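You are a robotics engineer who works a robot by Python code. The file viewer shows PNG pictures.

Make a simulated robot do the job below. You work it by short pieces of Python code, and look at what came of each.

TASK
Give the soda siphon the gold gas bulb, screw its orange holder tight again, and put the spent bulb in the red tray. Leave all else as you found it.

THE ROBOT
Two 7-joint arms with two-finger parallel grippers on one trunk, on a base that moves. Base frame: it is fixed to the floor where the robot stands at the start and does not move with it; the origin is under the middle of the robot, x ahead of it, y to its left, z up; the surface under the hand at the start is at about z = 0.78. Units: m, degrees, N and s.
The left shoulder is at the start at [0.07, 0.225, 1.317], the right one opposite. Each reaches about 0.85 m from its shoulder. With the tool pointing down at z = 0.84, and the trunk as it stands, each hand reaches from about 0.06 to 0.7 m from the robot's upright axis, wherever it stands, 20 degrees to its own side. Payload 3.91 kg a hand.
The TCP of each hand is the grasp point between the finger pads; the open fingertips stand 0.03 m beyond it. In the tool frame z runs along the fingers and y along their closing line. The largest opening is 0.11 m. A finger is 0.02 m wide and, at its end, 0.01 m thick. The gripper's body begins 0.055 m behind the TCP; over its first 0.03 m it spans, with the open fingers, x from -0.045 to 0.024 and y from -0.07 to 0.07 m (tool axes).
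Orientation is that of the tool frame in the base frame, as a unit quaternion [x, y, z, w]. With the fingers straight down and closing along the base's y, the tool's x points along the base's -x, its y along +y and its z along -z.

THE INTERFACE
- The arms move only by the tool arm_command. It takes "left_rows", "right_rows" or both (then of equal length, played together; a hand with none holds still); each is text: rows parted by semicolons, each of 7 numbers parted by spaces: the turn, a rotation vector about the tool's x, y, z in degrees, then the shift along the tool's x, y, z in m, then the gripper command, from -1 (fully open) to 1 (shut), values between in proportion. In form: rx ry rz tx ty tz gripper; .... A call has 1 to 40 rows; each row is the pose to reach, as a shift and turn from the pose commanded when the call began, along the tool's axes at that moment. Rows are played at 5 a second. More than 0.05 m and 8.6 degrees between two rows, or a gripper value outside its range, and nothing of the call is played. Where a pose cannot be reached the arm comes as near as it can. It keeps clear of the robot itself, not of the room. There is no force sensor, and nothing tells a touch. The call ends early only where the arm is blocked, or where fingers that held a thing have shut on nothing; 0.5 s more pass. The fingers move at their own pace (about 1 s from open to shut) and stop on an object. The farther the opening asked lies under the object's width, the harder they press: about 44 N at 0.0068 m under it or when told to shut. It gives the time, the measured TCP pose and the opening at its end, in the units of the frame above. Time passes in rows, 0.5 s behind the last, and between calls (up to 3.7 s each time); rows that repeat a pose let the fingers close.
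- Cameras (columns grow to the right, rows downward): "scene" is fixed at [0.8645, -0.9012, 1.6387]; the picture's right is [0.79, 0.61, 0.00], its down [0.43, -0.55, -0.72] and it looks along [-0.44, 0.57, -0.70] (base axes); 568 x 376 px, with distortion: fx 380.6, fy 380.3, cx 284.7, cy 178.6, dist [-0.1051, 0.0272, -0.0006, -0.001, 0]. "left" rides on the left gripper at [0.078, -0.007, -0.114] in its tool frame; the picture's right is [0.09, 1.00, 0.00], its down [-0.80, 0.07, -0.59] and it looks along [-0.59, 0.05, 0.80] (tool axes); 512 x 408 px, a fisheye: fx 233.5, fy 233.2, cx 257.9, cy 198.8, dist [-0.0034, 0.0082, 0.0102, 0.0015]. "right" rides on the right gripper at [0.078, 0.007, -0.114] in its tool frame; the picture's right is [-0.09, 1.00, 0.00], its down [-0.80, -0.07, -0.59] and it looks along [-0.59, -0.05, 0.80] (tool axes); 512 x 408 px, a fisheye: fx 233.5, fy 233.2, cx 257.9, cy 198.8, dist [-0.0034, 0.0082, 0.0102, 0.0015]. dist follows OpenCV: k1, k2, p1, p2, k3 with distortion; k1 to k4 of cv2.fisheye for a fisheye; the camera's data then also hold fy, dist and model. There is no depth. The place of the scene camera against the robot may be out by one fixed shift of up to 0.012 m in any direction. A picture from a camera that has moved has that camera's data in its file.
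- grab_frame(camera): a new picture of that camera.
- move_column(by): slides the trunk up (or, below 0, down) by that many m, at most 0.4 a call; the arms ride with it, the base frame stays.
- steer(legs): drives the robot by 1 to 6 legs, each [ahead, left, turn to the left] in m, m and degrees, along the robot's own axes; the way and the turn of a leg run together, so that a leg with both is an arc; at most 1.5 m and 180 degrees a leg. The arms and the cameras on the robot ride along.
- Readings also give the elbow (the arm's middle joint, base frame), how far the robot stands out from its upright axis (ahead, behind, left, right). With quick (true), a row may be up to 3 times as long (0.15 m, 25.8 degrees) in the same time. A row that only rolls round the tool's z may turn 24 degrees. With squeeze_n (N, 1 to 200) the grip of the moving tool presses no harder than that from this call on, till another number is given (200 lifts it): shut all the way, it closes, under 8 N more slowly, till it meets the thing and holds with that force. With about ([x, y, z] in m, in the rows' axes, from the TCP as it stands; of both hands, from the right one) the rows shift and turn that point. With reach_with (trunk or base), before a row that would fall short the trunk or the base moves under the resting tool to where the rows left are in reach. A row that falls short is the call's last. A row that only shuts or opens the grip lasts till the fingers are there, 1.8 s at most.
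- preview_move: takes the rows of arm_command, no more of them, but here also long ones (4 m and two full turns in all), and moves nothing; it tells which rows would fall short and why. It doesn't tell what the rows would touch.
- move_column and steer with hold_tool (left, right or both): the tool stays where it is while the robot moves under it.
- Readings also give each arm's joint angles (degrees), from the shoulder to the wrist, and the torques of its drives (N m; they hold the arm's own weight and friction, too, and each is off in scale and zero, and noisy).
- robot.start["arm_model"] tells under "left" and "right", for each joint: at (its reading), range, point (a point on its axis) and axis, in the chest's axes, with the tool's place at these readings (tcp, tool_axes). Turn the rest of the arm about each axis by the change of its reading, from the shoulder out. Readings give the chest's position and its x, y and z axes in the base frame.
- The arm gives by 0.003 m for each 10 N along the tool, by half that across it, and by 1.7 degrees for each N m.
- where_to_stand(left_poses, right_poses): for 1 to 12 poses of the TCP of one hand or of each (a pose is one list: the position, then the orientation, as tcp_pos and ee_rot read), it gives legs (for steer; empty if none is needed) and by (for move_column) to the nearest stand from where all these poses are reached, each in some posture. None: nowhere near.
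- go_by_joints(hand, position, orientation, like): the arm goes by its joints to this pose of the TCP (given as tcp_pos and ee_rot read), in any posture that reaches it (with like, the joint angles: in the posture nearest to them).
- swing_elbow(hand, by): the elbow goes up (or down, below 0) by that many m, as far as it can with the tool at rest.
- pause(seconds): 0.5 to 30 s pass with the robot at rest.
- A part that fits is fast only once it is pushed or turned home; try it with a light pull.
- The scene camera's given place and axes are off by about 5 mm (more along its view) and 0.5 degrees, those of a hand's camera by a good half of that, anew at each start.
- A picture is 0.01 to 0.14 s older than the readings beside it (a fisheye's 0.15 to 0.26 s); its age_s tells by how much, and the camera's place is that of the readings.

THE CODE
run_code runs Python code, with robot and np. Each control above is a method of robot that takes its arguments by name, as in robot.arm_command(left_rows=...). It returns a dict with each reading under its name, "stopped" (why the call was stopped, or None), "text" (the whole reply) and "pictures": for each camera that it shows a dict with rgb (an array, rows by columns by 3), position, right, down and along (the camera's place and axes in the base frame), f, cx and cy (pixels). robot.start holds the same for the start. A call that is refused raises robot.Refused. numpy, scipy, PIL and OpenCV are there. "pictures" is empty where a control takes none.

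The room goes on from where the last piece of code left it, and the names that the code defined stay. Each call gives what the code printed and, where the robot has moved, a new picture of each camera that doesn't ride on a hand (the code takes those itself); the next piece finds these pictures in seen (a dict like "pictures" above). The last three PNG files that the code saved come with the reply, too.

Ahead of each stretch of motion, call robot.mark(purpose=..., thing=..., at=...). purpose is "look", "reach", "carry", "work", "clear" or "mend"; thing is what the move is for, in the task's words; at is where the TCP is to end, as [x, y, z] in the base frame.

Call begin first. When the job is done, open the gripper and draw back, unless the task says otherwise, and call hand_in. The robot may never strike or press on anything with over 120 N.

Request:
begin()

```text
The code runs in /workdir/runs/start0.
time: 0.0
left_tcp_pos: [0.5096, -0.0417, 1.2508]
left_ee_rot: [0.0, 1.0, 0.0, -0.001]
left_opening: 0.1098
left_joint angles: [129.8, -5.2, -114.0, 65.9, -83.6, 46.8, 155.1]
left_joint torques: [15.3, 6.91, 6.68, -5.21, 0.09, 0.02, -0.03]
left_elbow: [0.3043, 0.1781, 1.4988]
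right_tcp_pos: [0.3526, -0.3716, 1.2464]
right_ee_rot: [0.0, 1.0, 0.001, -0.001]
right_opening: 0.11
right_joint angles: [8.9, 132.4, 6.6, 121.6, -78.2, 43.6, 125.5]
right_joint torques: [6.36, 8.87, 4.41, -4.72, -0.03, 0.1, -0.06]
right_elbow: [0.0574, -0.4433, 1.5209]
trunk travel left (down, up): [-0.812, 0.128]
robot x, y, heading: [0.0001, 0.0025, 0.0]
stands out: [0.562, 0.265, 0.282, 0.528]
chest position: [0.0043, -0.0024, 1.3161]
chest axes: [[1.0, 0.0, -0.0034], [0.0, 1.0, 0.002], [0.0034, -0.002, 1.0]]
at 0 s; pictures: scene
```

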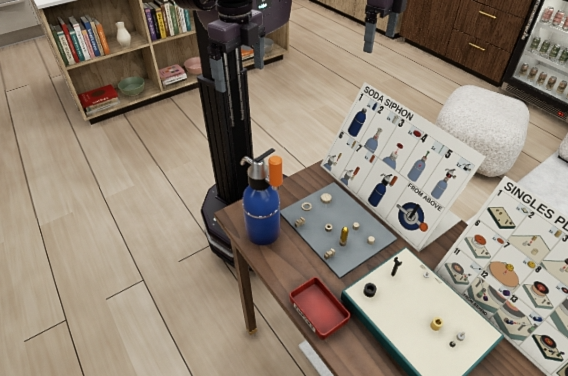

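```python
from PIL import Image
import cv2, json
print(robot.start.keys())
print(robot.start['arm_model'])
def save(im,name,s=1):
    im=Image.fromarray(im)
    if s!=1: im=im.resize((int(im.width*s),int(im.height*s)),Image.LANCZOS)
    im.save(name)
P0={}
for c in ['scene','left','right']:
    r=robot.grab_frame(camera=c); P0[c]=r['pictures'][c]
    print({k:v for k,v in P0[c].items() if k!='rgb'})
save(P0['scene']['rgb'],'s.png',2.5)
save(P0['left']['rgb'],'l.png',2)
save(P0['right']['rgb'],'r.png',2)
```

```text
dict_keys(['stopped', 'text', 'time', 'left_tcp_pos', 'left_ee_rot', 'left_opening', 'left_joint angles', 'left_joint torques', 'left_elbow', 'right_tcp_pos', 'right_ee_rot', 'right_opening', 'right_joint angles', 'right_joint torques', 'right_elbow', 'trunk travel left (down, up)', 'robot x, y, heading', 'stands out', 'chest position', 'chest axes', 'pictures', 'arm_model'])
{'left': {'at': [129.8, -5.23, -113.96, 65.87, -83.65, 46.82, 155.09], 'range': [[-66.0, 170.0], [-23.0, 147.0], [-147.0, 147.0], [2.0, 144.0], [-84.0, 84.0], [-115.0, 115.0], [-172.0, 172.0]], 'point': [[0.0655, 0.1576, 0.0001], [0.0655, 0.2276, 0.0], [0.1341, 0.2195, 0.0576], [0.2983, 0.1824, 0.1848], [0.4508, -0.0591, 0.1797], [0.5008, -0.0363, 0.1286], [0.5012, -0.0365, 0.0736]], 'axis': [[0.0, -1.0, 0.002], [-0.6428, 0.0015, 0.7661], [-0.7629, 0.0899, -0.6403], [0.6157, 0.4032, -0.677], [-0.6156, -0.2903, -0.7327], [-0.4208, 0.9071, -0.0059], [-0.0071, 0.0032, 1.0]], 'slides': [False, False, False, False, False, False, False], 'tcp': [0.5021, -0.0369, -0.0614], 'tool_axes': [[-1.0, 0.0004, -0.0071], [0.0005, 1.0, -0.0032], [0.0071, -0.0032, -1.0]]}, 'right': {'at': [8.9, 132.35, 6.58, 121.62, -78.18, 43.63, 125.5], 'range': [[-66.0, 170.0], [-23.0, 147.0], [-147.0, 147.0], [2.0, 144.0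], [-84.0, 84.0], [-115.0, 115.0], [-172.0, 172.0]], 'point': [[0.0655, -0.1524, 0.0007], [0.0655, -0.2224, 0.0009], [0.0559, -0.2888, 0.0609], [0.0529, -0.4422, 0.2057], [0.3119, -0.3248, 0.1783], [0.3423, -0.3671, 0.1243], [0.3426, -0.3673, 0.0693]], 'axis': [[0.0, -1.0, 0.002], [-0.9874, -0.0003, -0.1581], [-0.1065, -0.7377, 0.6666], [-0.2293, 0.6706, 0.7055], [0.4165, -0.5875, 0.6938], [0.8141, 0.5807, 0.003], [0.0056, -0.0027, -1.0]], 'slides': [False, False, False, False, False, False, False], 'tcp': [0.3433, -0.3676, -0.0657], 'tool_axes': [[-1.0, 0.0001, -0.0056], [0.0001, 1.0, -0.0027], [0.0056, -0.0027, -1.0]]}}
{'position': array([ 0.8645, -0.9012,  1.6387]), 'right': array([0.7909, 0.6119, 0.    ]), 'down': array([ 0.4267, -0.5516, -0.7167]), 'along': array([-0.4385,  0.5668, -0.6974]), 'f': 380.6, 'cx': 284.7, 'cy': 178.6, 'fy': 380.3, 'dist': array([-0.1051,  0.0272, -0.0006, -0.001 ,  0.    ]), 'model': 'radial', 'age_s': 0.066}
{'position': array([ 0.4322, -0.0491,  1.3654]), 'right': array([-0.0877,  0.9962,  0.0013]), 'down': array([0.8006, 0.0697, 0.5951]), 'along': array([ 0.5928,  0.0532, -0.8036]), 'f': 233.5, 'cx': 257.9, 'cy': 198.8, 'fy': 233.2, 'dist': array([-0.0034,  0.0082,  0.0102,  0.0015]), 'model': 'fisheye', 'age_s': 0.189}
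{'position': array([ 0.2727, -0.3658,  1.3618]), 'right': array([8.810e-02, 9.961e-01, 2.000e-04]), 'down': array([ 0.8016, -0.0711,  0.5936]), 'along': array([ 0.5914, -0.0522, -0.8047]), 'f': 233.5, 'cx': 257.9, 'cy': 198.8, 'fy': 233.2, 'dist': array([-0.0034,  0.0082,  0.0102,  0.0015]), 'model': 'fisheye', 'age_s': 0.21}
at 0 s; pictures: s.png, l.png, r.png
```

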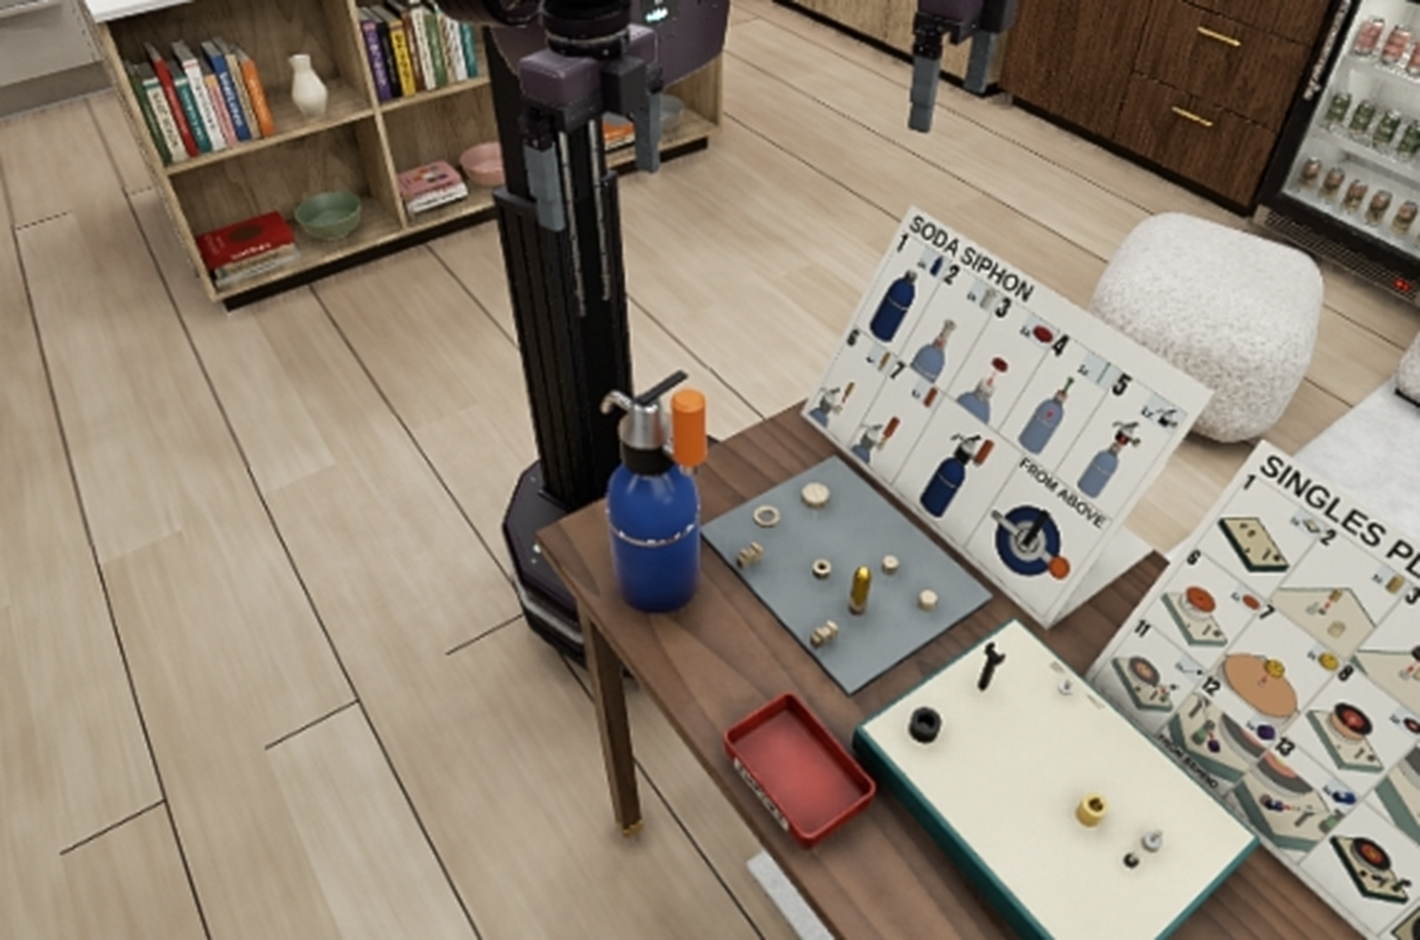

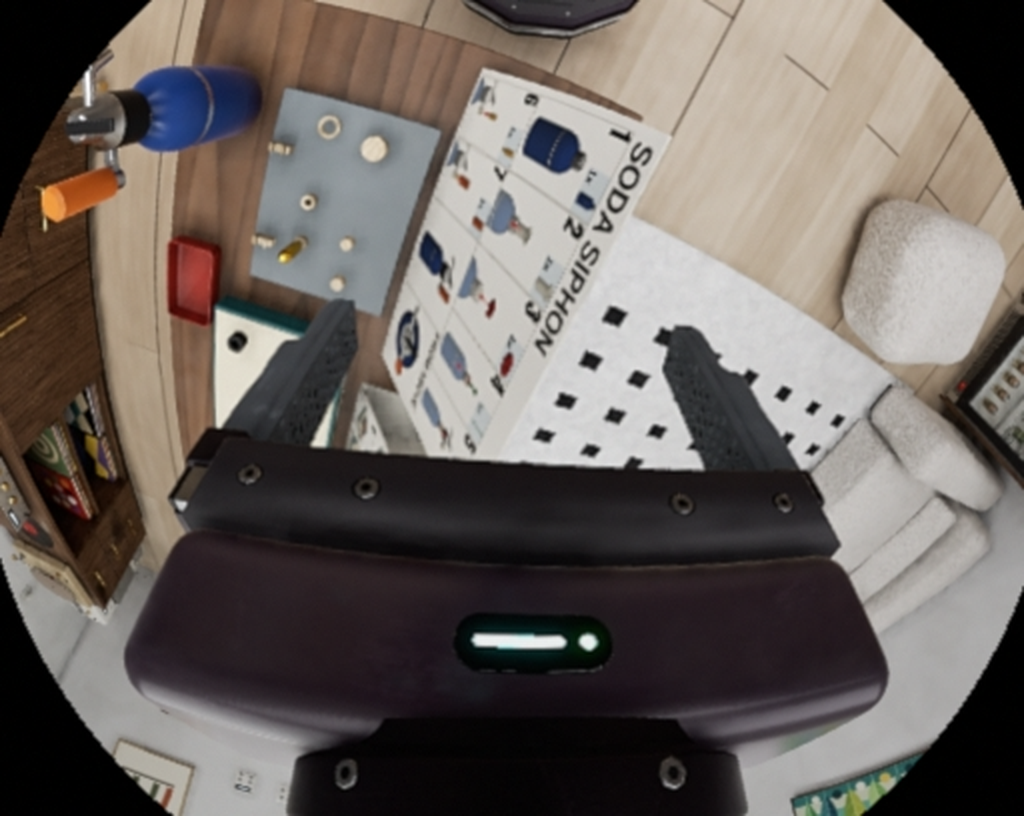

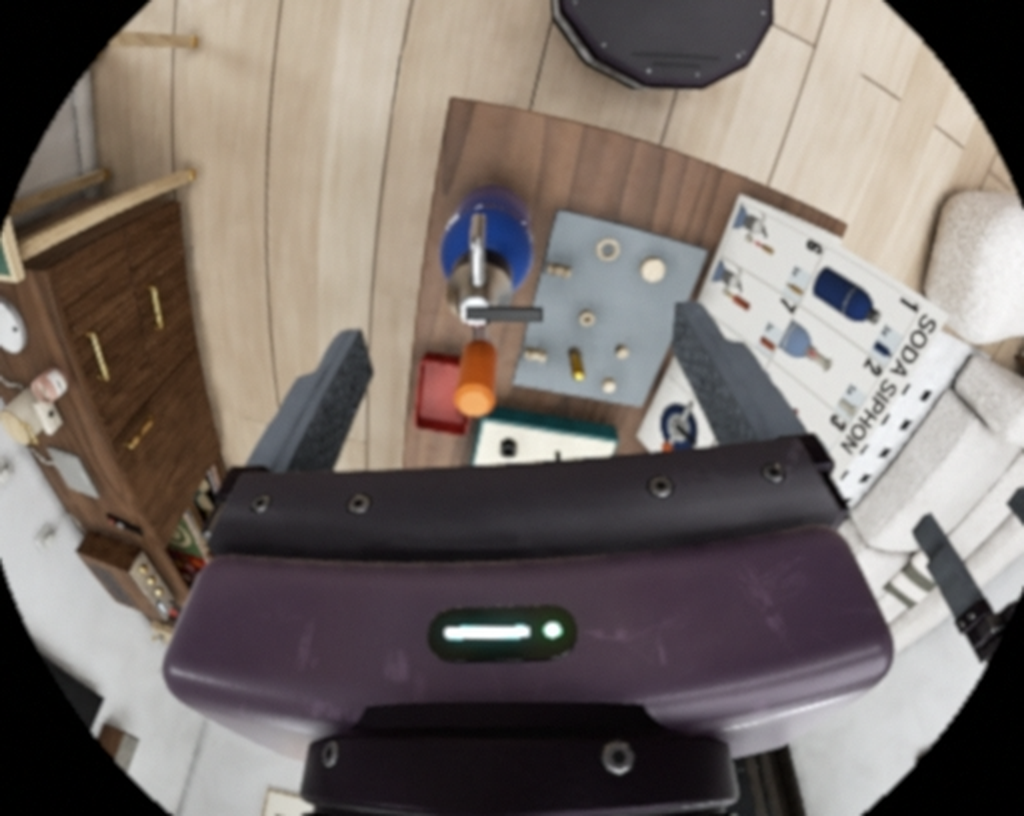

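```python
from scipy.spatial.transform import Rotation as Rot
def grab(c,n=1):
    ims=[]
    for i in range(n):
        p=robot.grab_frame(camera=c)['pictures'][c]; ims.append(p['rgb'].astype(float))
    p=dict(p); p['rgb']=np.clip(np.mean(ims,0),0,255).astype(np.uint8); return p
def K(p): return np.array([[p['f'],0,p['cx']],[0,p['fy'],p['cy']],[0,0,1]])
def Rc(p): return np.array([p['right'],p['down'],p['along']])
def ray(p,u,v):
    pt=np.array([[[u,v]]],float)
    if p['model']=='fisheye': x=cv2.fisheye.undistortPoints(pt,K(p),np.array(p['dist'],float))[0,0]
    else: x=cv2.undistortPoints(pt,K(p),np.array(p['dist'],float))[0,0]
    d=Rc(p).T@np.array([x[0],x[1],1]); return np.array(p['position']),d/np.linalg.norm(d)
def proj(p,X):
    X=np.atleast_2d(np.array(X,float)); c=(X-p['position'])@Rc(p).T
    if p['model']=='fisheye':
        r=np.hypot(c[:,0],c[:,1]); th=np.arctan2(r,c[:,2]); k=p['dist']
        td=th*(1+k[0]*th**2+k[1]*th**4+k[2]*th**6+k[3]*th**8); s=td/np.maximum(r,1e-9)
        return np.c_[p['f']*c[:,0]*s+p['cx'],p['fy']*c[:,1]*s+p['cy']]
    return cv2.projectPoints(c,np.zeros(3),np.zeros(3),K(p),np.array(p['dist'],float))[0][:,0]
def onz(p,u,v,z):
    o,d=ray(p,u,v); return o+d*(z-o[2])/d[2]
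def tri(obs):
    A=np.zeros((3,3));b=np.zeros(3)
    for p,u,v in obs:
        o,d=ray(p,u,v); M=np.eye(3)-np.outer(d,d); A+=M;b+=M@o
    X=np.linalg.solve(A,b)
    return X,[np.round(proj(p,X)[0]-[u,v],1) for p,u,v in obs]
def crop(p,box,name,s=8,grid=True,pts=None):
    from PIL import ImageDraw
    im=Image.fromarray(p['rgb']).crop(box); im=im.resize((im.width*s,im.height*s),Image.BICUBIC)
    d=ImageDraw.Draw(im)
    if grid:
        for u in range((box[0]//10+1)*10,box[2],10):
            x=(u-box[0]+0.5)*s; d.line([(x,0),(x,8)],fill=(255,255,0)); d.text((x+2,8),str(u),fill=(255,255,0))
        for v in range((box[1]//10+1)*10,box[3],10):
            y=(v-box[1]+0.5)*s; d.line([(0,y),(8,y)],fill=(255,255,0)); d.text((10,y-5),str(v),fill=(255,255,0))
    if pts is not None:
        for u,v in pts:
            x=(u-box[0]+0.5)*s;y=(v-box[1]+0.5)*s; d.ellipse([x-1.5,y-1.5,x+1.5,y+1.5],fill=(0,255,0))
    im.save(name)
S0=grab('scene',8);L0=grab('left',8);R0=grab('right',8)
crop(S0,(315,75,495,255),'a.png',7,False)
crop(S0,(225,135,385,285),'b.png',8)
crop(L0,(10,10,290,180),'c.png',5)
```

```text
at 0 s; pictures: a.png, b.png, c.png
```

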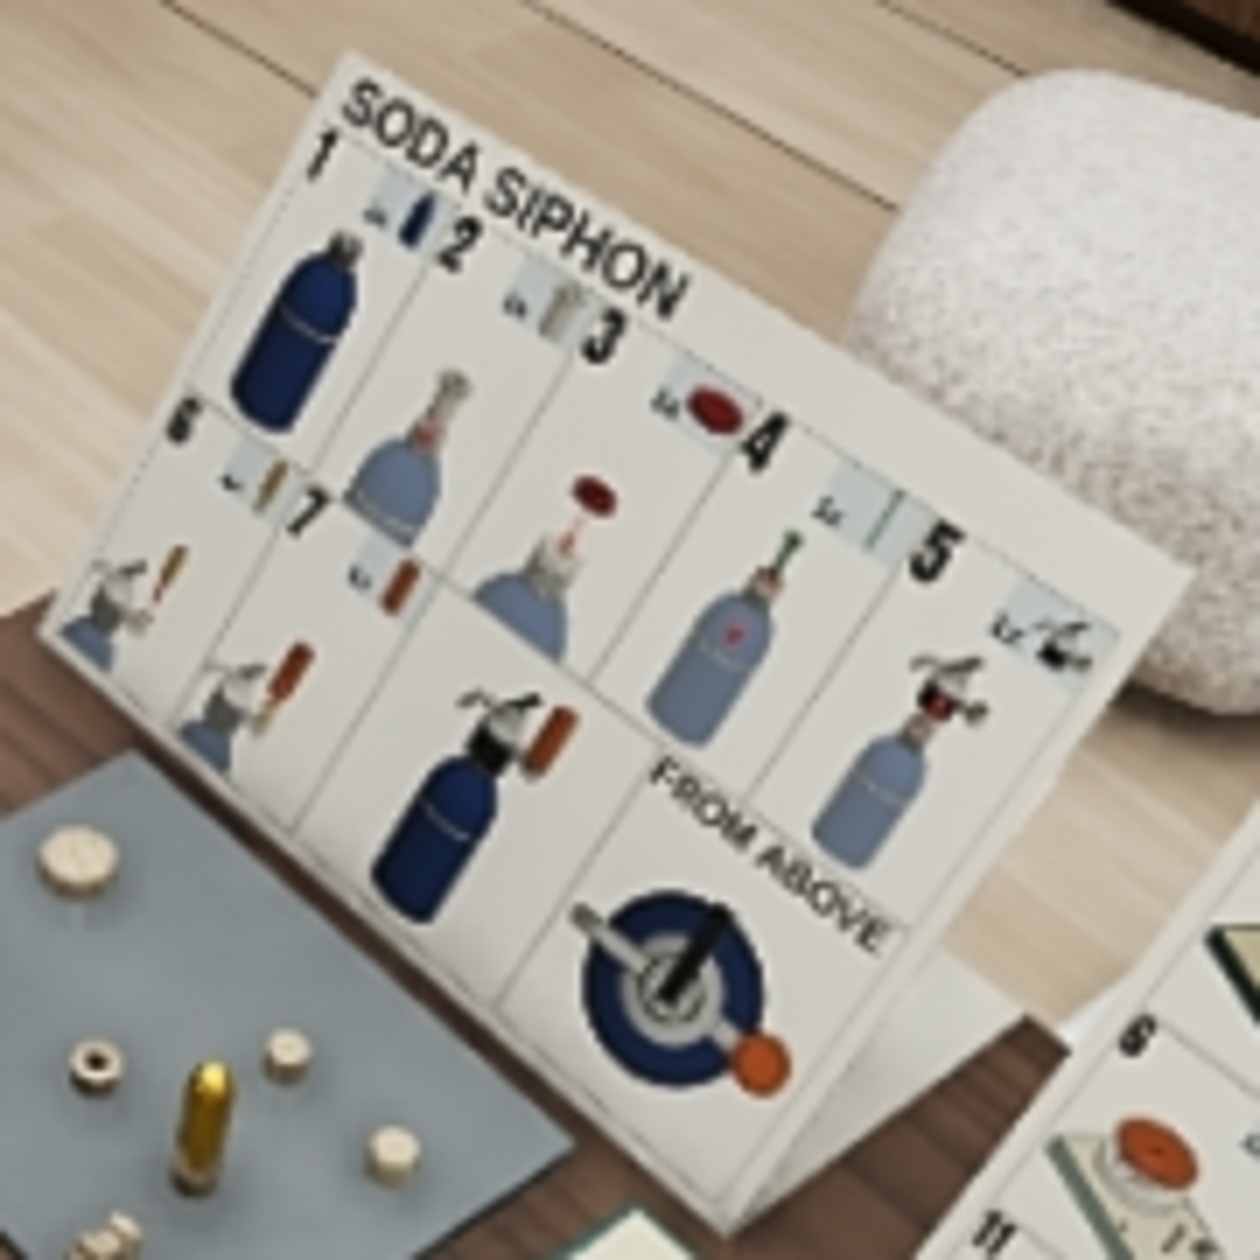

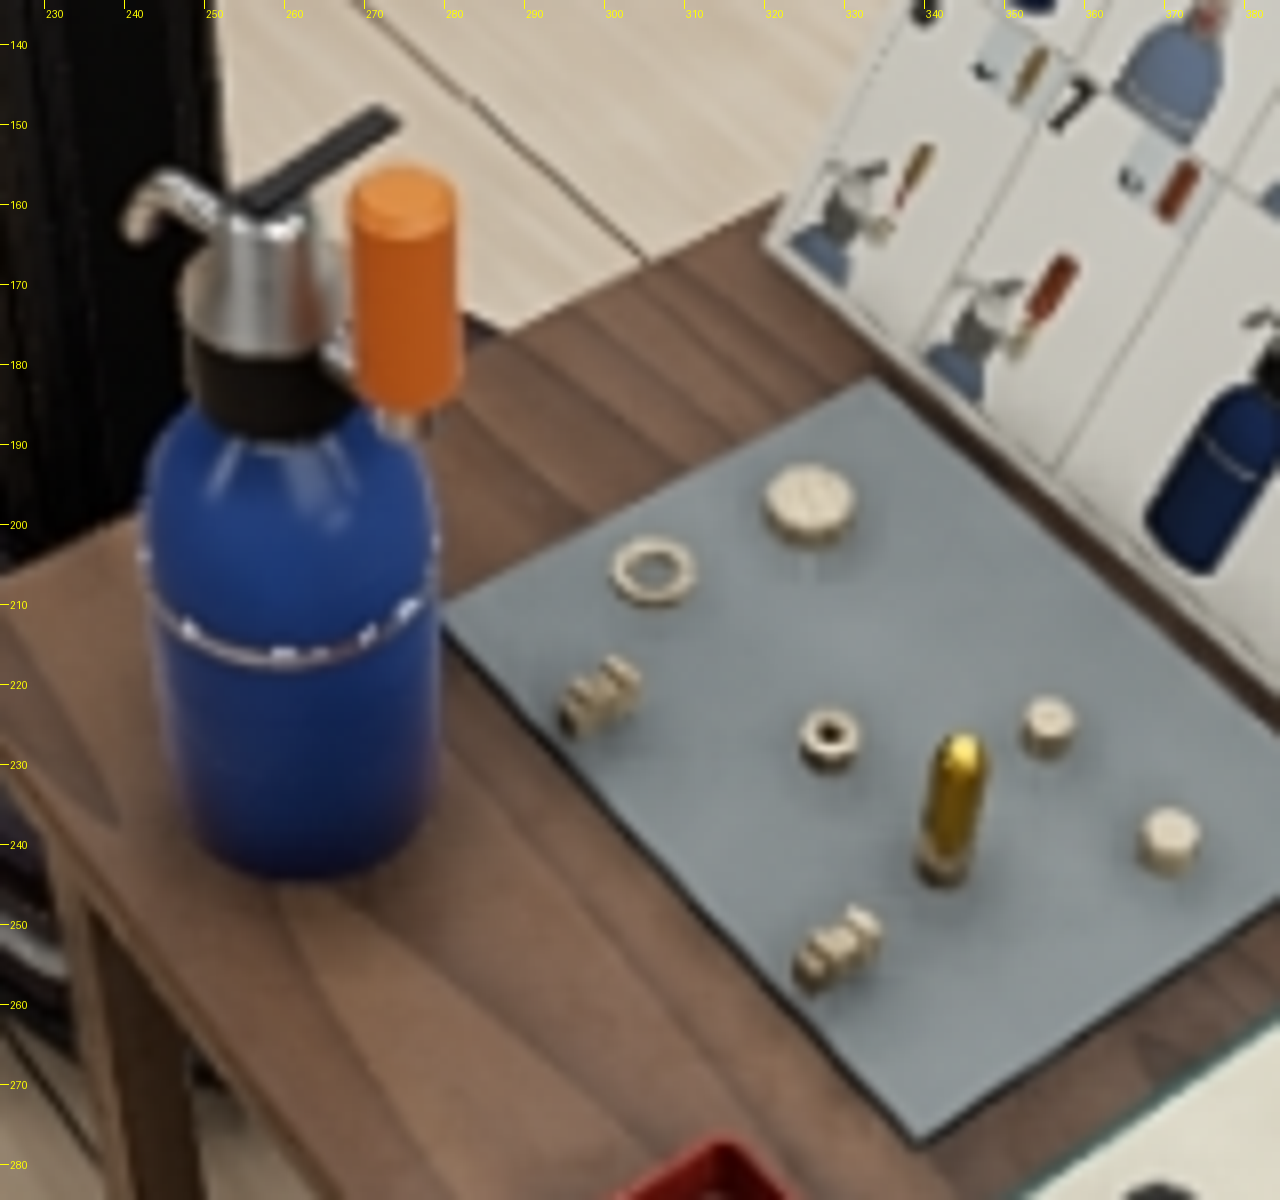

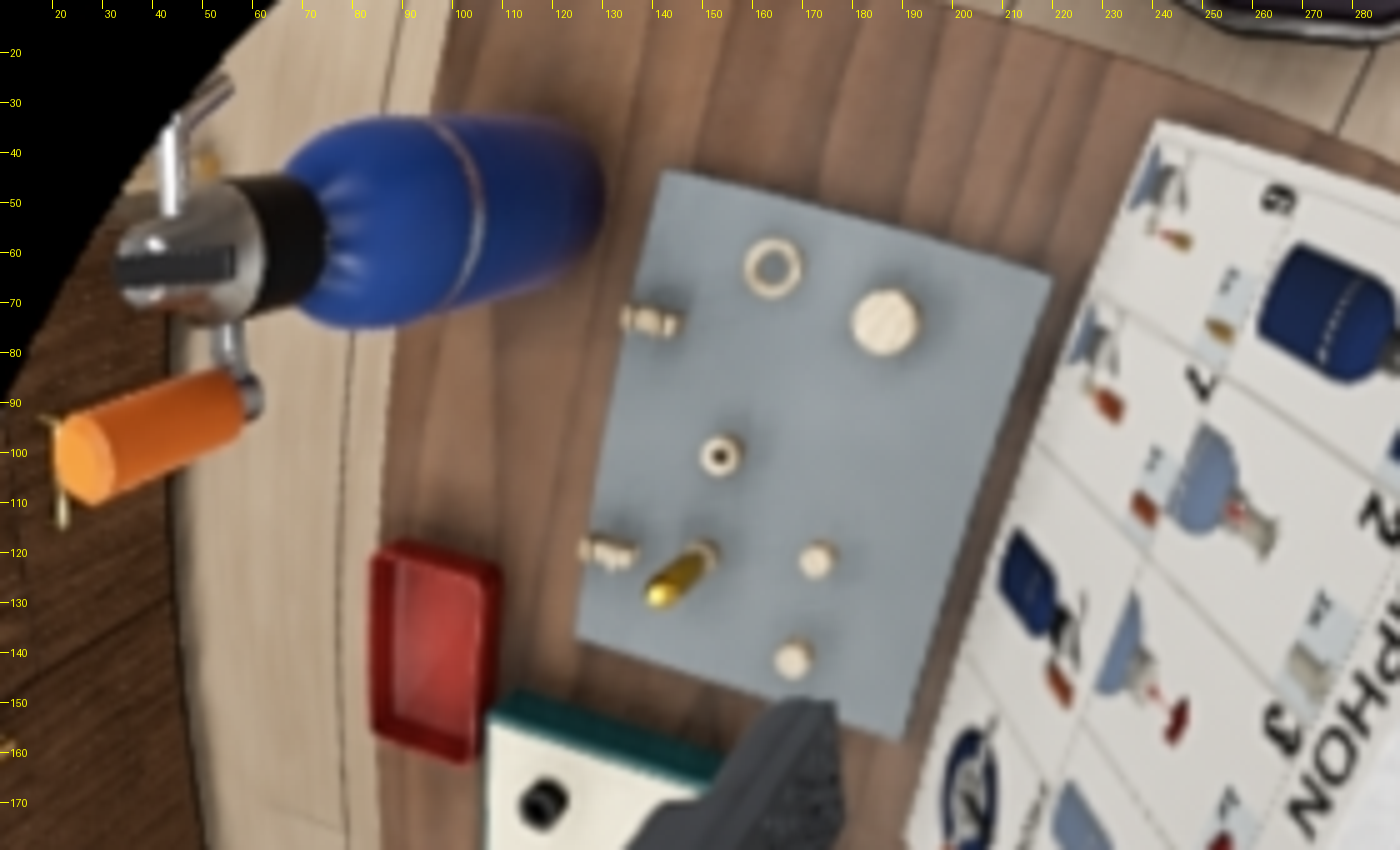

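```python
crop(R0,(195,80,365,240),'a.png',8)
crop(S0,(270,240,400,350),'b.png',8)
```

```text
at 0 s; pictures: a.png, b.png
```

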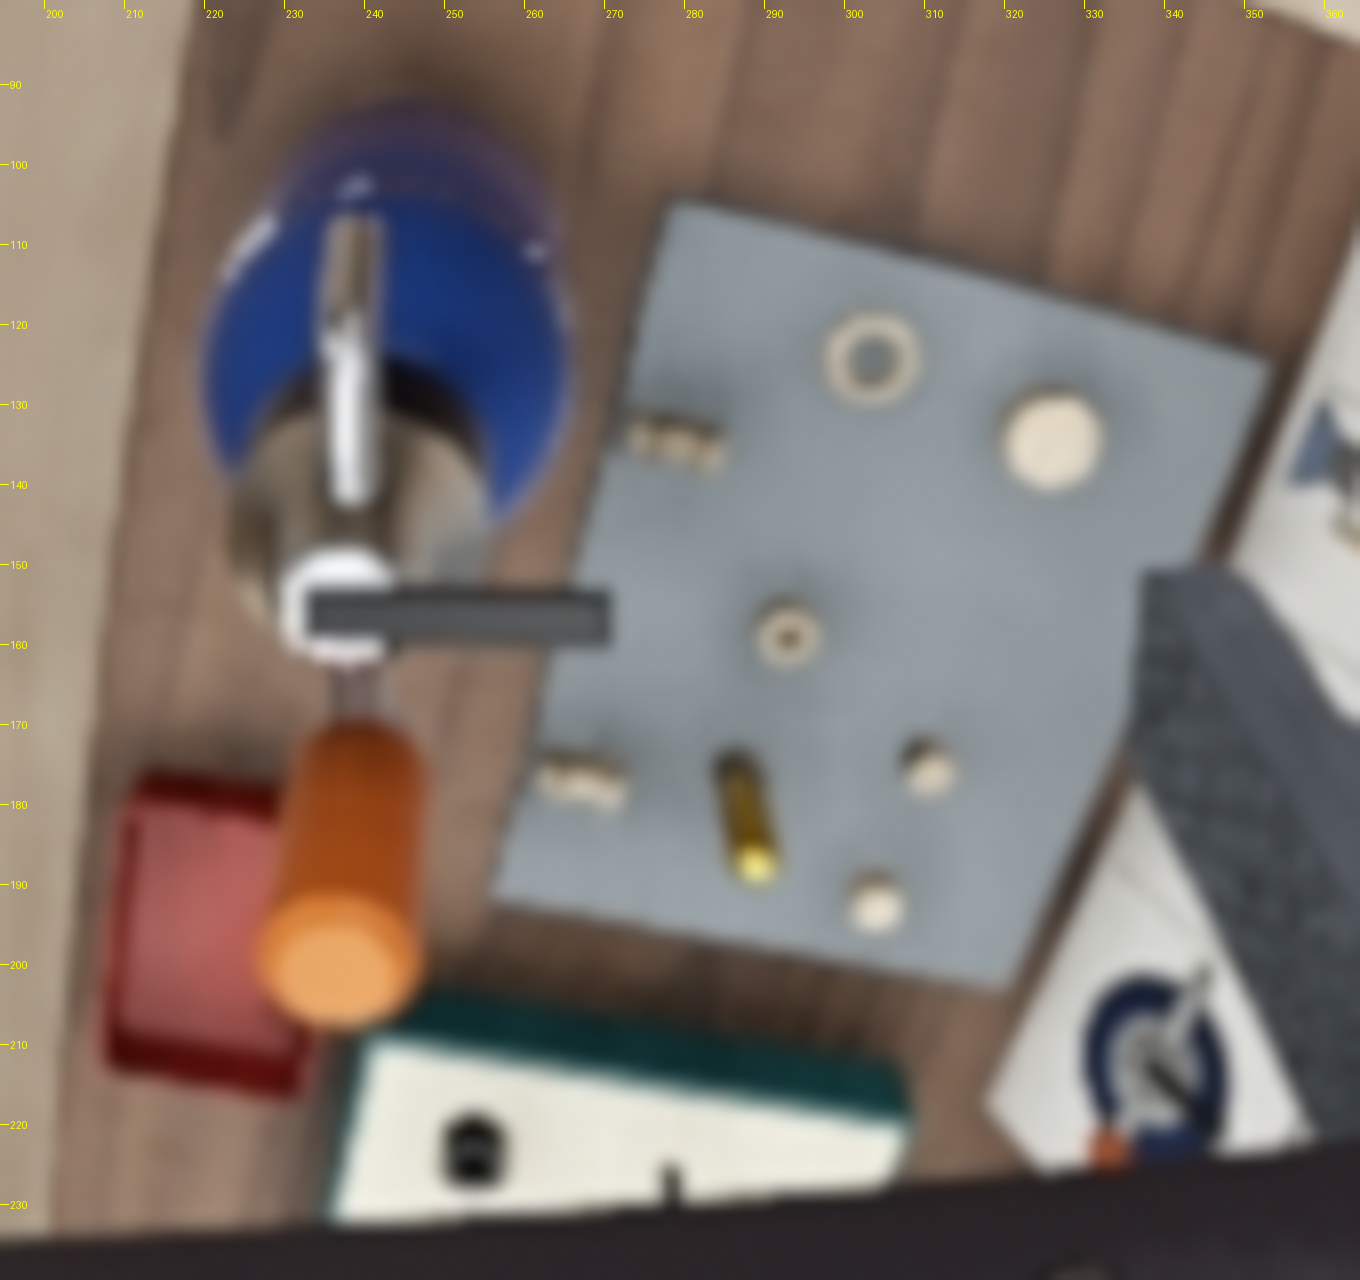

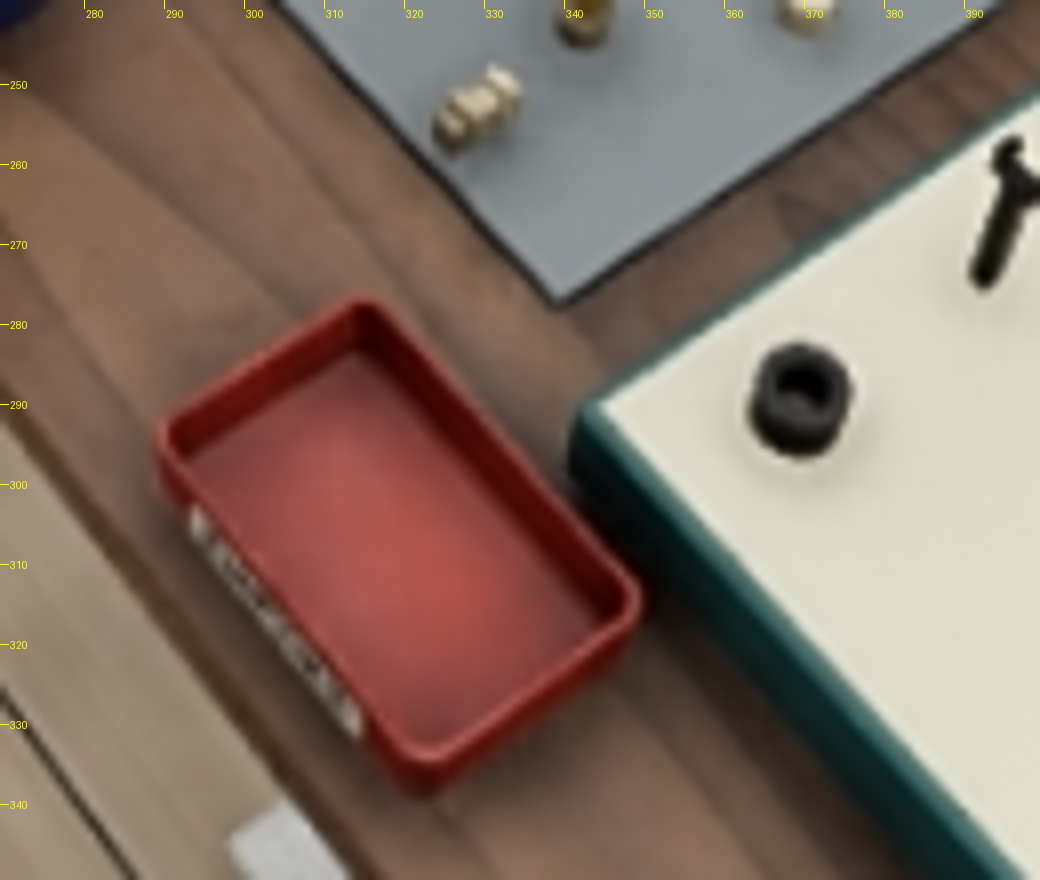

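```python
from scipy.optimize import least_squares
F={'ring':[(306.1,205.5),(164.1,63.1),(303.5,124.5)],
'disc':[(325.75,196.6),(186.3,73.9),(326,134.9)],
'nut':[(328.1,226.1),(153.5,100.5),(293.1,159.1)],
'peg1':[(355.75,224.0),(172.5,121.7),(310.75,176.5)],
'peg2':[(370.75,238.25),(167.9,141.9),(304.1,193.25)],
'A':[(333.5,181.4),(220.1,64.7),(353.5,124.5)],
'B':[(279.3,210.1),(142.1,43.1),(278.5,104.5)],
'C':[(339.25,277.0),(124.5,136.9),(255.75,191.6)],
'D':[(396.6,237.8),(189.7,157.9),(320.5,203.25)],
'htop':[(274.9,158.6),(25.1,101.9),(236.6,201)],
'lever':[(273.25,148.6),(56.1,61.9),(270.75,156.6)],
'bulb':[(344.9,229.5),(141.7,127.5),(289.0,186.8)]}
cams=[S0,L0,R0]
for k,v in F.items():
    X,e=tri([(c,*uv) for c,uv in zip(cams,v)]); print(k,X.round(4),e)
def adj(p,d):
    q=dict(p); R=Rot.from_rotvec(d[:3]).as_matrix()
    for k in['right','down','along']: q[k]=R@p[k]
    q['position']=p['position']+d[3:]; return q
X0=np.array([tri([(c,*uv) for c,uv in zip(cams,v)])[0] for v in F.values()])
def res(x):
    r=[]
    X=x[18:].reshape(-1,3)
    for i,c in enumerate(cams):
        d=x[6*i:6*i+6]; q=adj(c,d)
        r+=list(((proj(q,X)-np.array([v[i] for v in F.values()]))/0.4).ravel())
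        r+=list(d[:3]/np.radians(0.4 if i==0 else 0.25))+list(d[3:]/(0.007 if i==0 else 0.002))
    return np.array(r)
s=least_squares(res,np.r_[np.zeros(18),X0.ravel()])
print(s.cost); 
for i in range(3): print(np.degrees(s.x[6*i:6*i+3]).round(2),s.x[6*i+3:6*i+6].round(4))
XF=dict(zip(F,s.x[18:].reshape(-1,3)))
for k in XF: print(k,XF[k].round(4))
dS=s.x[:6]
Sa,La,Ra=[adj(c,s.x[6*i:6*i+6]) for i,c in enumerate(cams)]
```

```text
ring [ 0.4623 -0.2701  0.8033] [array([ 1.8, -0. ]), array([-0.4, -1.5]), array([-0.9, -0.1])]
disc [ 0.4908 -0.2116  0.8106] [array([ 1.4, -0. ]), array([-0.4, -1.4]), array([-0.5,  0.1])]
nut [ 0.5567 -0.2995  0.8089] [array([ 1.4, -0.3]), array([-0.1, -1.2]), array([-1. ,  0.1])]
peg1 [ 0.6139 -0.2494  0.8116] [array([ 0.8, -0.2]), array([ 0.1, -1. ]), array([-0.6,  0.3])]
peg2 [ 0.6712 -0.2669  0.8105] [array([ 0.8, -0.2]), array([ 0.1, -1. ]), array([-0.6,  0.5])]
A [ 0.4684 -0.133   0.7993] [array([1., 0.]), array([-0.1, -1.7]), array([-0.5,  0.5])]
B [ 0.408  -0.3298  0.7985] [array([1.5, 0.1]), array([-0.3, -1.1]), array([-0.9, -0.1])]
C [ 0.6636 -0.41    0.7941] [array([ 1.3, -0.4]), array([ 0.3, -0.9]), array([-1.1,  0.3])]
D [ 0.7242 -0.2112  0.7968] [array([ 0.6, -0.4]), array([ 0.4, -0.9]), array([-0.7,  0.5])]
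htop [ 0.4712 -0.4171  1.0919] [array([3. , 0.3]), array([-1.4, -2.3]), array([-1.9, -0.4])]
lever [ 0.4212 -0.3623  1.0579] [array([2.7, 0.5]), array([-1.7, -2.5]), array([-1.4, -0.5])]
bulb [ 0.6139 -0.3166  0.8554] [array([ 1. , -0.3]), array([ 0.2, -1. ]), array([-0.9,  0.3])]
6.504597085979151
[-0.27  0.09 -0.2 ] [ 0.006   0.0072 -0.0079]
[ 0.16 -0.04  0.09] [-0.0004  0.0008  0.0003]
[-0.13 -0.12 -0.25] [-0.0001 -0.0014  0.0003]
ring [ 0.4667 -0.27    0.7953]
disc [ 0.4957 -0.211   0.8018]
nut [ 0.5619 -0.3001  0.8016]
peg1 [ 0.6199 -0.2498  0.8038]
peg2 [ 0.6775 -0.2677  0.8033]
A [ 0.4732 -0.1313  0.7894]
B [ 0.4117 -0.3299  0.7912]
C [ 0.6689 -0.4116  0.7885]
D [ 0.7311 -0.2117  0.789 ]
htop [ 0.4763 -0.4184  1.0875]
lever [ 0.4257 -0.3629  1.0525]
bulb [ 0.6197 -0.3177  0.8488]
at 0 s; pictures: none, as the robot has not moved
```

```python
def circ(c,r,z,n=40):
    a=np.linspace(0,2*np.pi,n,endpoint=False); return np.c_[c[0]+r*np.cos(a),c[1]+r*np.sin(a),np.full(n,z)]
print('head top',tri([(Sa,257.6,160.3),(La,38,63),(Ra,236.5,155)]))
print('spout bend',tri([(Sa,246,157.5),(La,44.3,35),(Ra,237.5,121)]))
print('spout tip',tri([(Sa,241.3,163),(La,55,26),(Ra,238.5,107)]))
H=np.array([0.4763,-0.4184]); B=np.array([0.4205,-0.4115])
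def model(H,B):
    return np.vstack([circ(H,0.0145,1.083),circ(H,0.0145,1.012),circ(B,0.047,0.79),circ(B,0.047,0.90),circ(B,0.024,0.985),circ(B,0.024,1.015)])
M=model(H,B)
crop(Sa,(225,135,305,255),'a.png',9,pts=proj(Sa,M))
crop(La,(10,10,140,120),'b.png',9,pts=proj(La,M))
crop(Ra,(205,80,285,220),'c.png',8,pts=proj(Ra,M))
```

```text
head top (array([ 0.42007074, -0.41309016,  1.04770558]), [array([0.3, 0.2]), array([-0.5,  0. ]), array([ 0.2, -0.4])])
spout bend (array([ 0.37475157, -0.40683441,  1.02822642]), [array([-0.4,  0.1]), array([ 0. , -0.2]), array([0.5, 0.5])])
spout tip (array([ 0.35896808, -0.40646931,  1.00117385]), [array([0.5, 0.2]), array([-0.4, -0.6]), array([-0.2,  0. ])])
at 0 s; pictures: a.png, b.png, c.png
```

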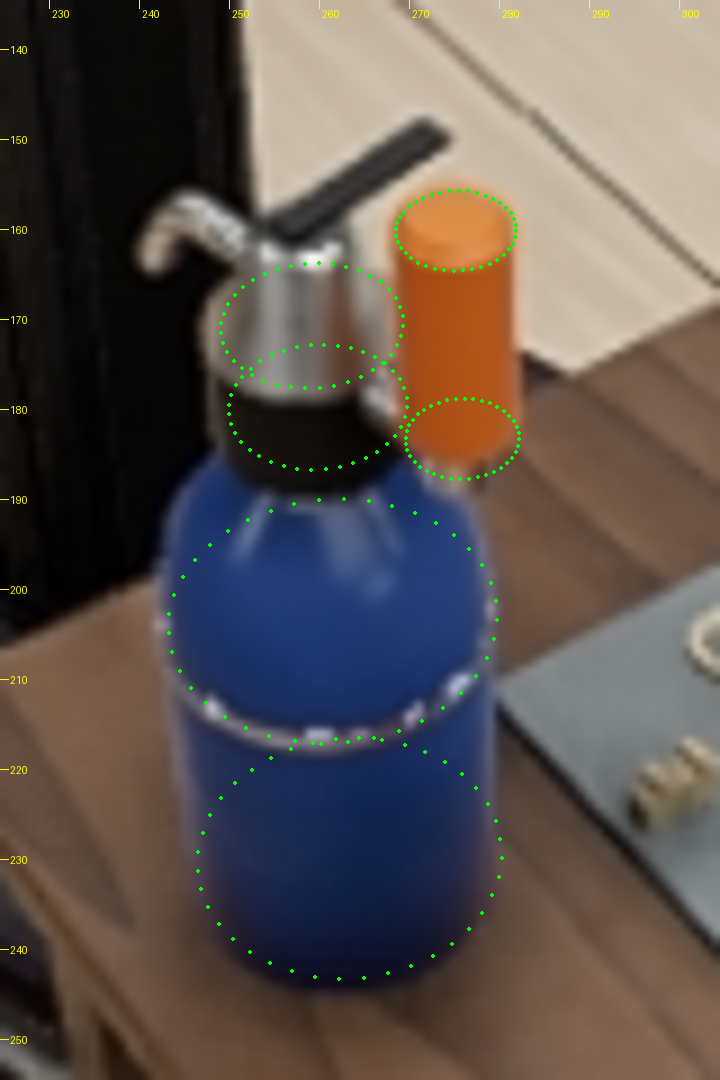

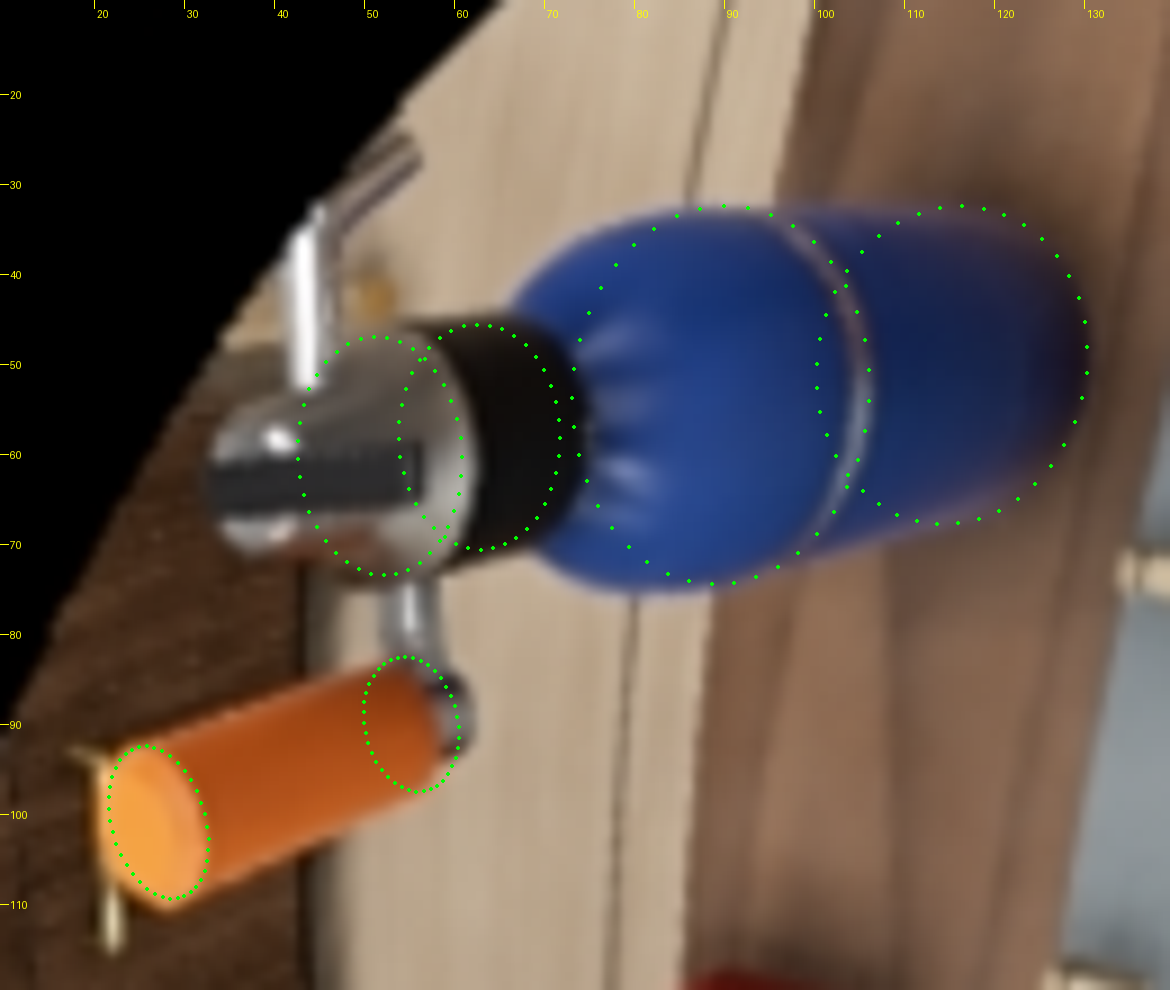

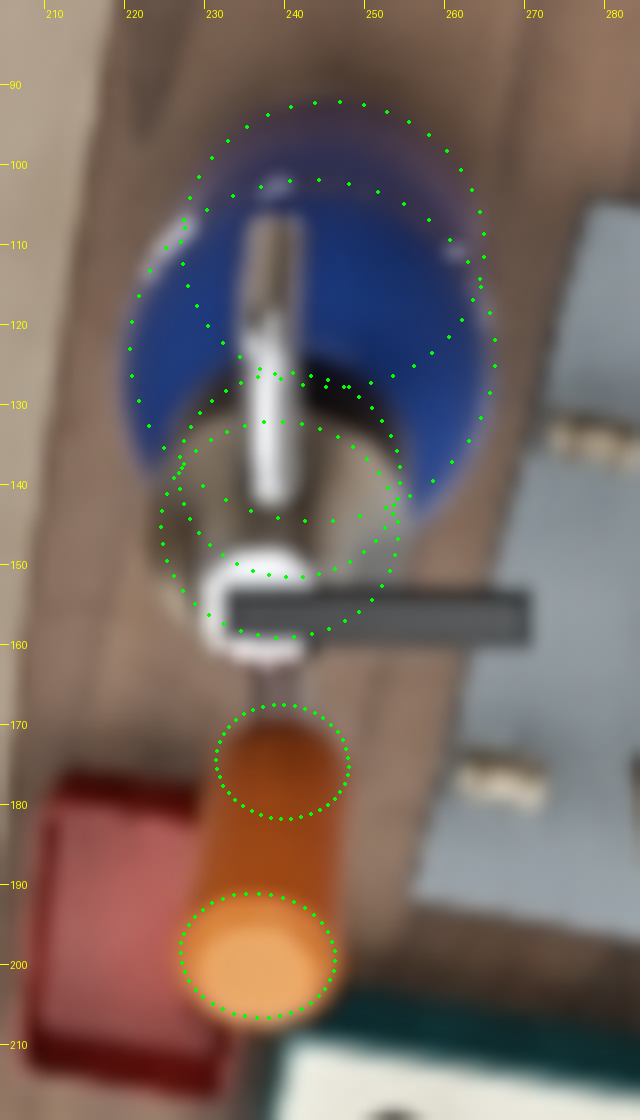

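```python
print('corner',tri([(Sa,214.5,214),(Ra,225.5,48)]))
print('corner2',tri([(La,321,58.5),(Ra,422.5,113)]))
print('leg foot',onz(Sa,251.5,332,0))
for n,a,b,c in [('t1',(314.5,276.5),(109.3,123.5),None),('t2',(289,293.5),(83.5,120),(209.5,179)),('t3',(322.5,335),(83.5,157),(207,213.5)),('t4',(350,315),(103,162.5),(232,217))]:
    print(n,tri([(Sa,*a),(La,*b)]+([(Ra,*c)] if c else [])))
print('card bl',tri([(Sa,320.3,165),(La,240.5,33),(Ra,370,96.5)]))
print('card tl',tri([(Sa,364.3,81.5),(La,336,67.5),(Ra,487,173)]))
print('card br',tri([(Sa,418.5,251),(La,190,176),(Ra,317.5,217)]))
print('player corner',tri([(Sa,342.5,290),(La,107,153.5),(Ra,240,209)]))
AM=robot.start['arm_model']
def fk(h,q,full=False):
    m=AM[h]; R=np.eye(3); t=np.zeros(3); pts=[]
    for i in range(7):
        a=np.array(m['axis'][i]); a=a/np.linalg.norm(a); p=np.array(m['point'][i]); pts.append(R@p+t)
        th=np.radians(q[i]-m['at'][i]); Kx=np.array([[0,-a[2],a[1]],[a[2],0,-a[0]],[-a[1],a[0],0]])
        Ri=np.eye(3)+np.sin(th)*Kx+(1-np.cos(th))*Kx@Kx
        t=R@(p-Ri@p)+t; R=R@Ri
    P=R@np.array(m['tcp'])+t; T=R@np.array(m['tool_axes']).T
    return (P,T,np.array(pts)) if full else (P,T)
print(fk('right',AM['right']['at']))
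def down(yaw):  # fingers down; yaw 0 = start orientation
    return Rot.from_euler('z',yaw,degrees=True).as_matrix()@np.diag([-1.,1,-1])
def side(az,pitch=0):  # fingers pointing to azimuth az, pitched down; camera on top
    a,p=np.radians([az,pitch]); z=np.array([np.cos(a)*np.cos(p),np.sin(a)*np.cos(p),-np.sin(p)])
    x=np.array([np.cos(a)*np.sin(p),np.sin(a)*np.sin(p),np.cos(p)]); return np.c_[x,np.cross(z,x),z]
def pose(P,T): return list(map(float,P))+list(map(float,Rot.from_matrix(T).as_quat()))
B=np.array([0.4195,-0.412])
for az in (-30,-45,-60,-75):
  r=robot.where_to_stand(left_poses=[pose([*B,0.88],side(az,10))],right_poses=[pose([*H,1.075],down(0)),pose([*H,1.16],down(0)),pose([0.62,-0.318,0.845],down(0)),pose([0.70,-0.52,0.85],down(0))])
  print(az,r['text'])
```

```text
corner (array([ 0.25825884, -0.44422008,  0.77060239]), [array([0.1, 0. ]), array([-0.1, -0. ])])
corner2 (array([0.43371556, 0.10704   , 0.77432747]), [array([-0.5,  0.7]), array([ 0.4, -0.6])])
leg foot [ 0.32194525 -0.43018664  0.        ]
t1 (array([ 0.6219711 , -0.45234343,  0.79750244]), [array([0.4, 0.1]), array([-0.2, -0.3])])
t2 (array([ 0.60169537, -0.53537976,  0.80965135]), [array([-0.7,  0.2]), array([ 0.3, -0.5]), array([0.2, 0.9])])
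t3 (array([ 0.72339269, -0.57143651,  0.81150435]), [array([ 0., -0.]), array([ 0.2, -0.4]), array([-0.2,  0.5])])
t4 (array([ 0.74513156, -0.49506166,  0.81030062]), [array([-1. , -0.2]), array([0.7, 0.2]), array([-0.3,  0.4])])
card bl (array([ 0.39437196, -0.08831315,  0.78553584]), [array([-0.2, -0.3]), array([0.4, 0.5]), array([-0.5, -0.1])])
card tl (array([0.44644652, 0.04850935, 1.073481  ]), [array([ 1.8, -6.6]), array([-1.9,  5.2]), array([-7.1, -6.8])])
card br (array([ 0.79618926, -0.21508823,  0.78324198]), [array([-1.1,  0.3]), array([0.5, 0.3]), array([0.1, 0.5])])
player corner (array([ 0.70286564, -0.46013974,  0.82691412]), [array([-0.3,  0.4]), array([-0. , -0.5]), array([0.4, 0.7])])
(array([ 0.3433, -0.3676, -0.0657]), array([[-1.0e+00,  1.0e-04,  5.6e-03],
       [ 1.0e-04,  1.0e+00, -2.7e-03],
       [-5.6e-03, -2.7e-03, -1.0e+00]]))
-30 legs: [[0.0, -0.3, 0.0], [0.0, 0.0, 30.0]]
by: -0.1
-45 legs: [[0.15, -0.15, 0.0]]
by: -0.1
-60 legs: [[0.15, -0.15, 0.0]]
by: -0.1
-75 legs: [[0.15, -0.15, 0.0]]
by: -0.1
at 0 s; pictures: scene
```

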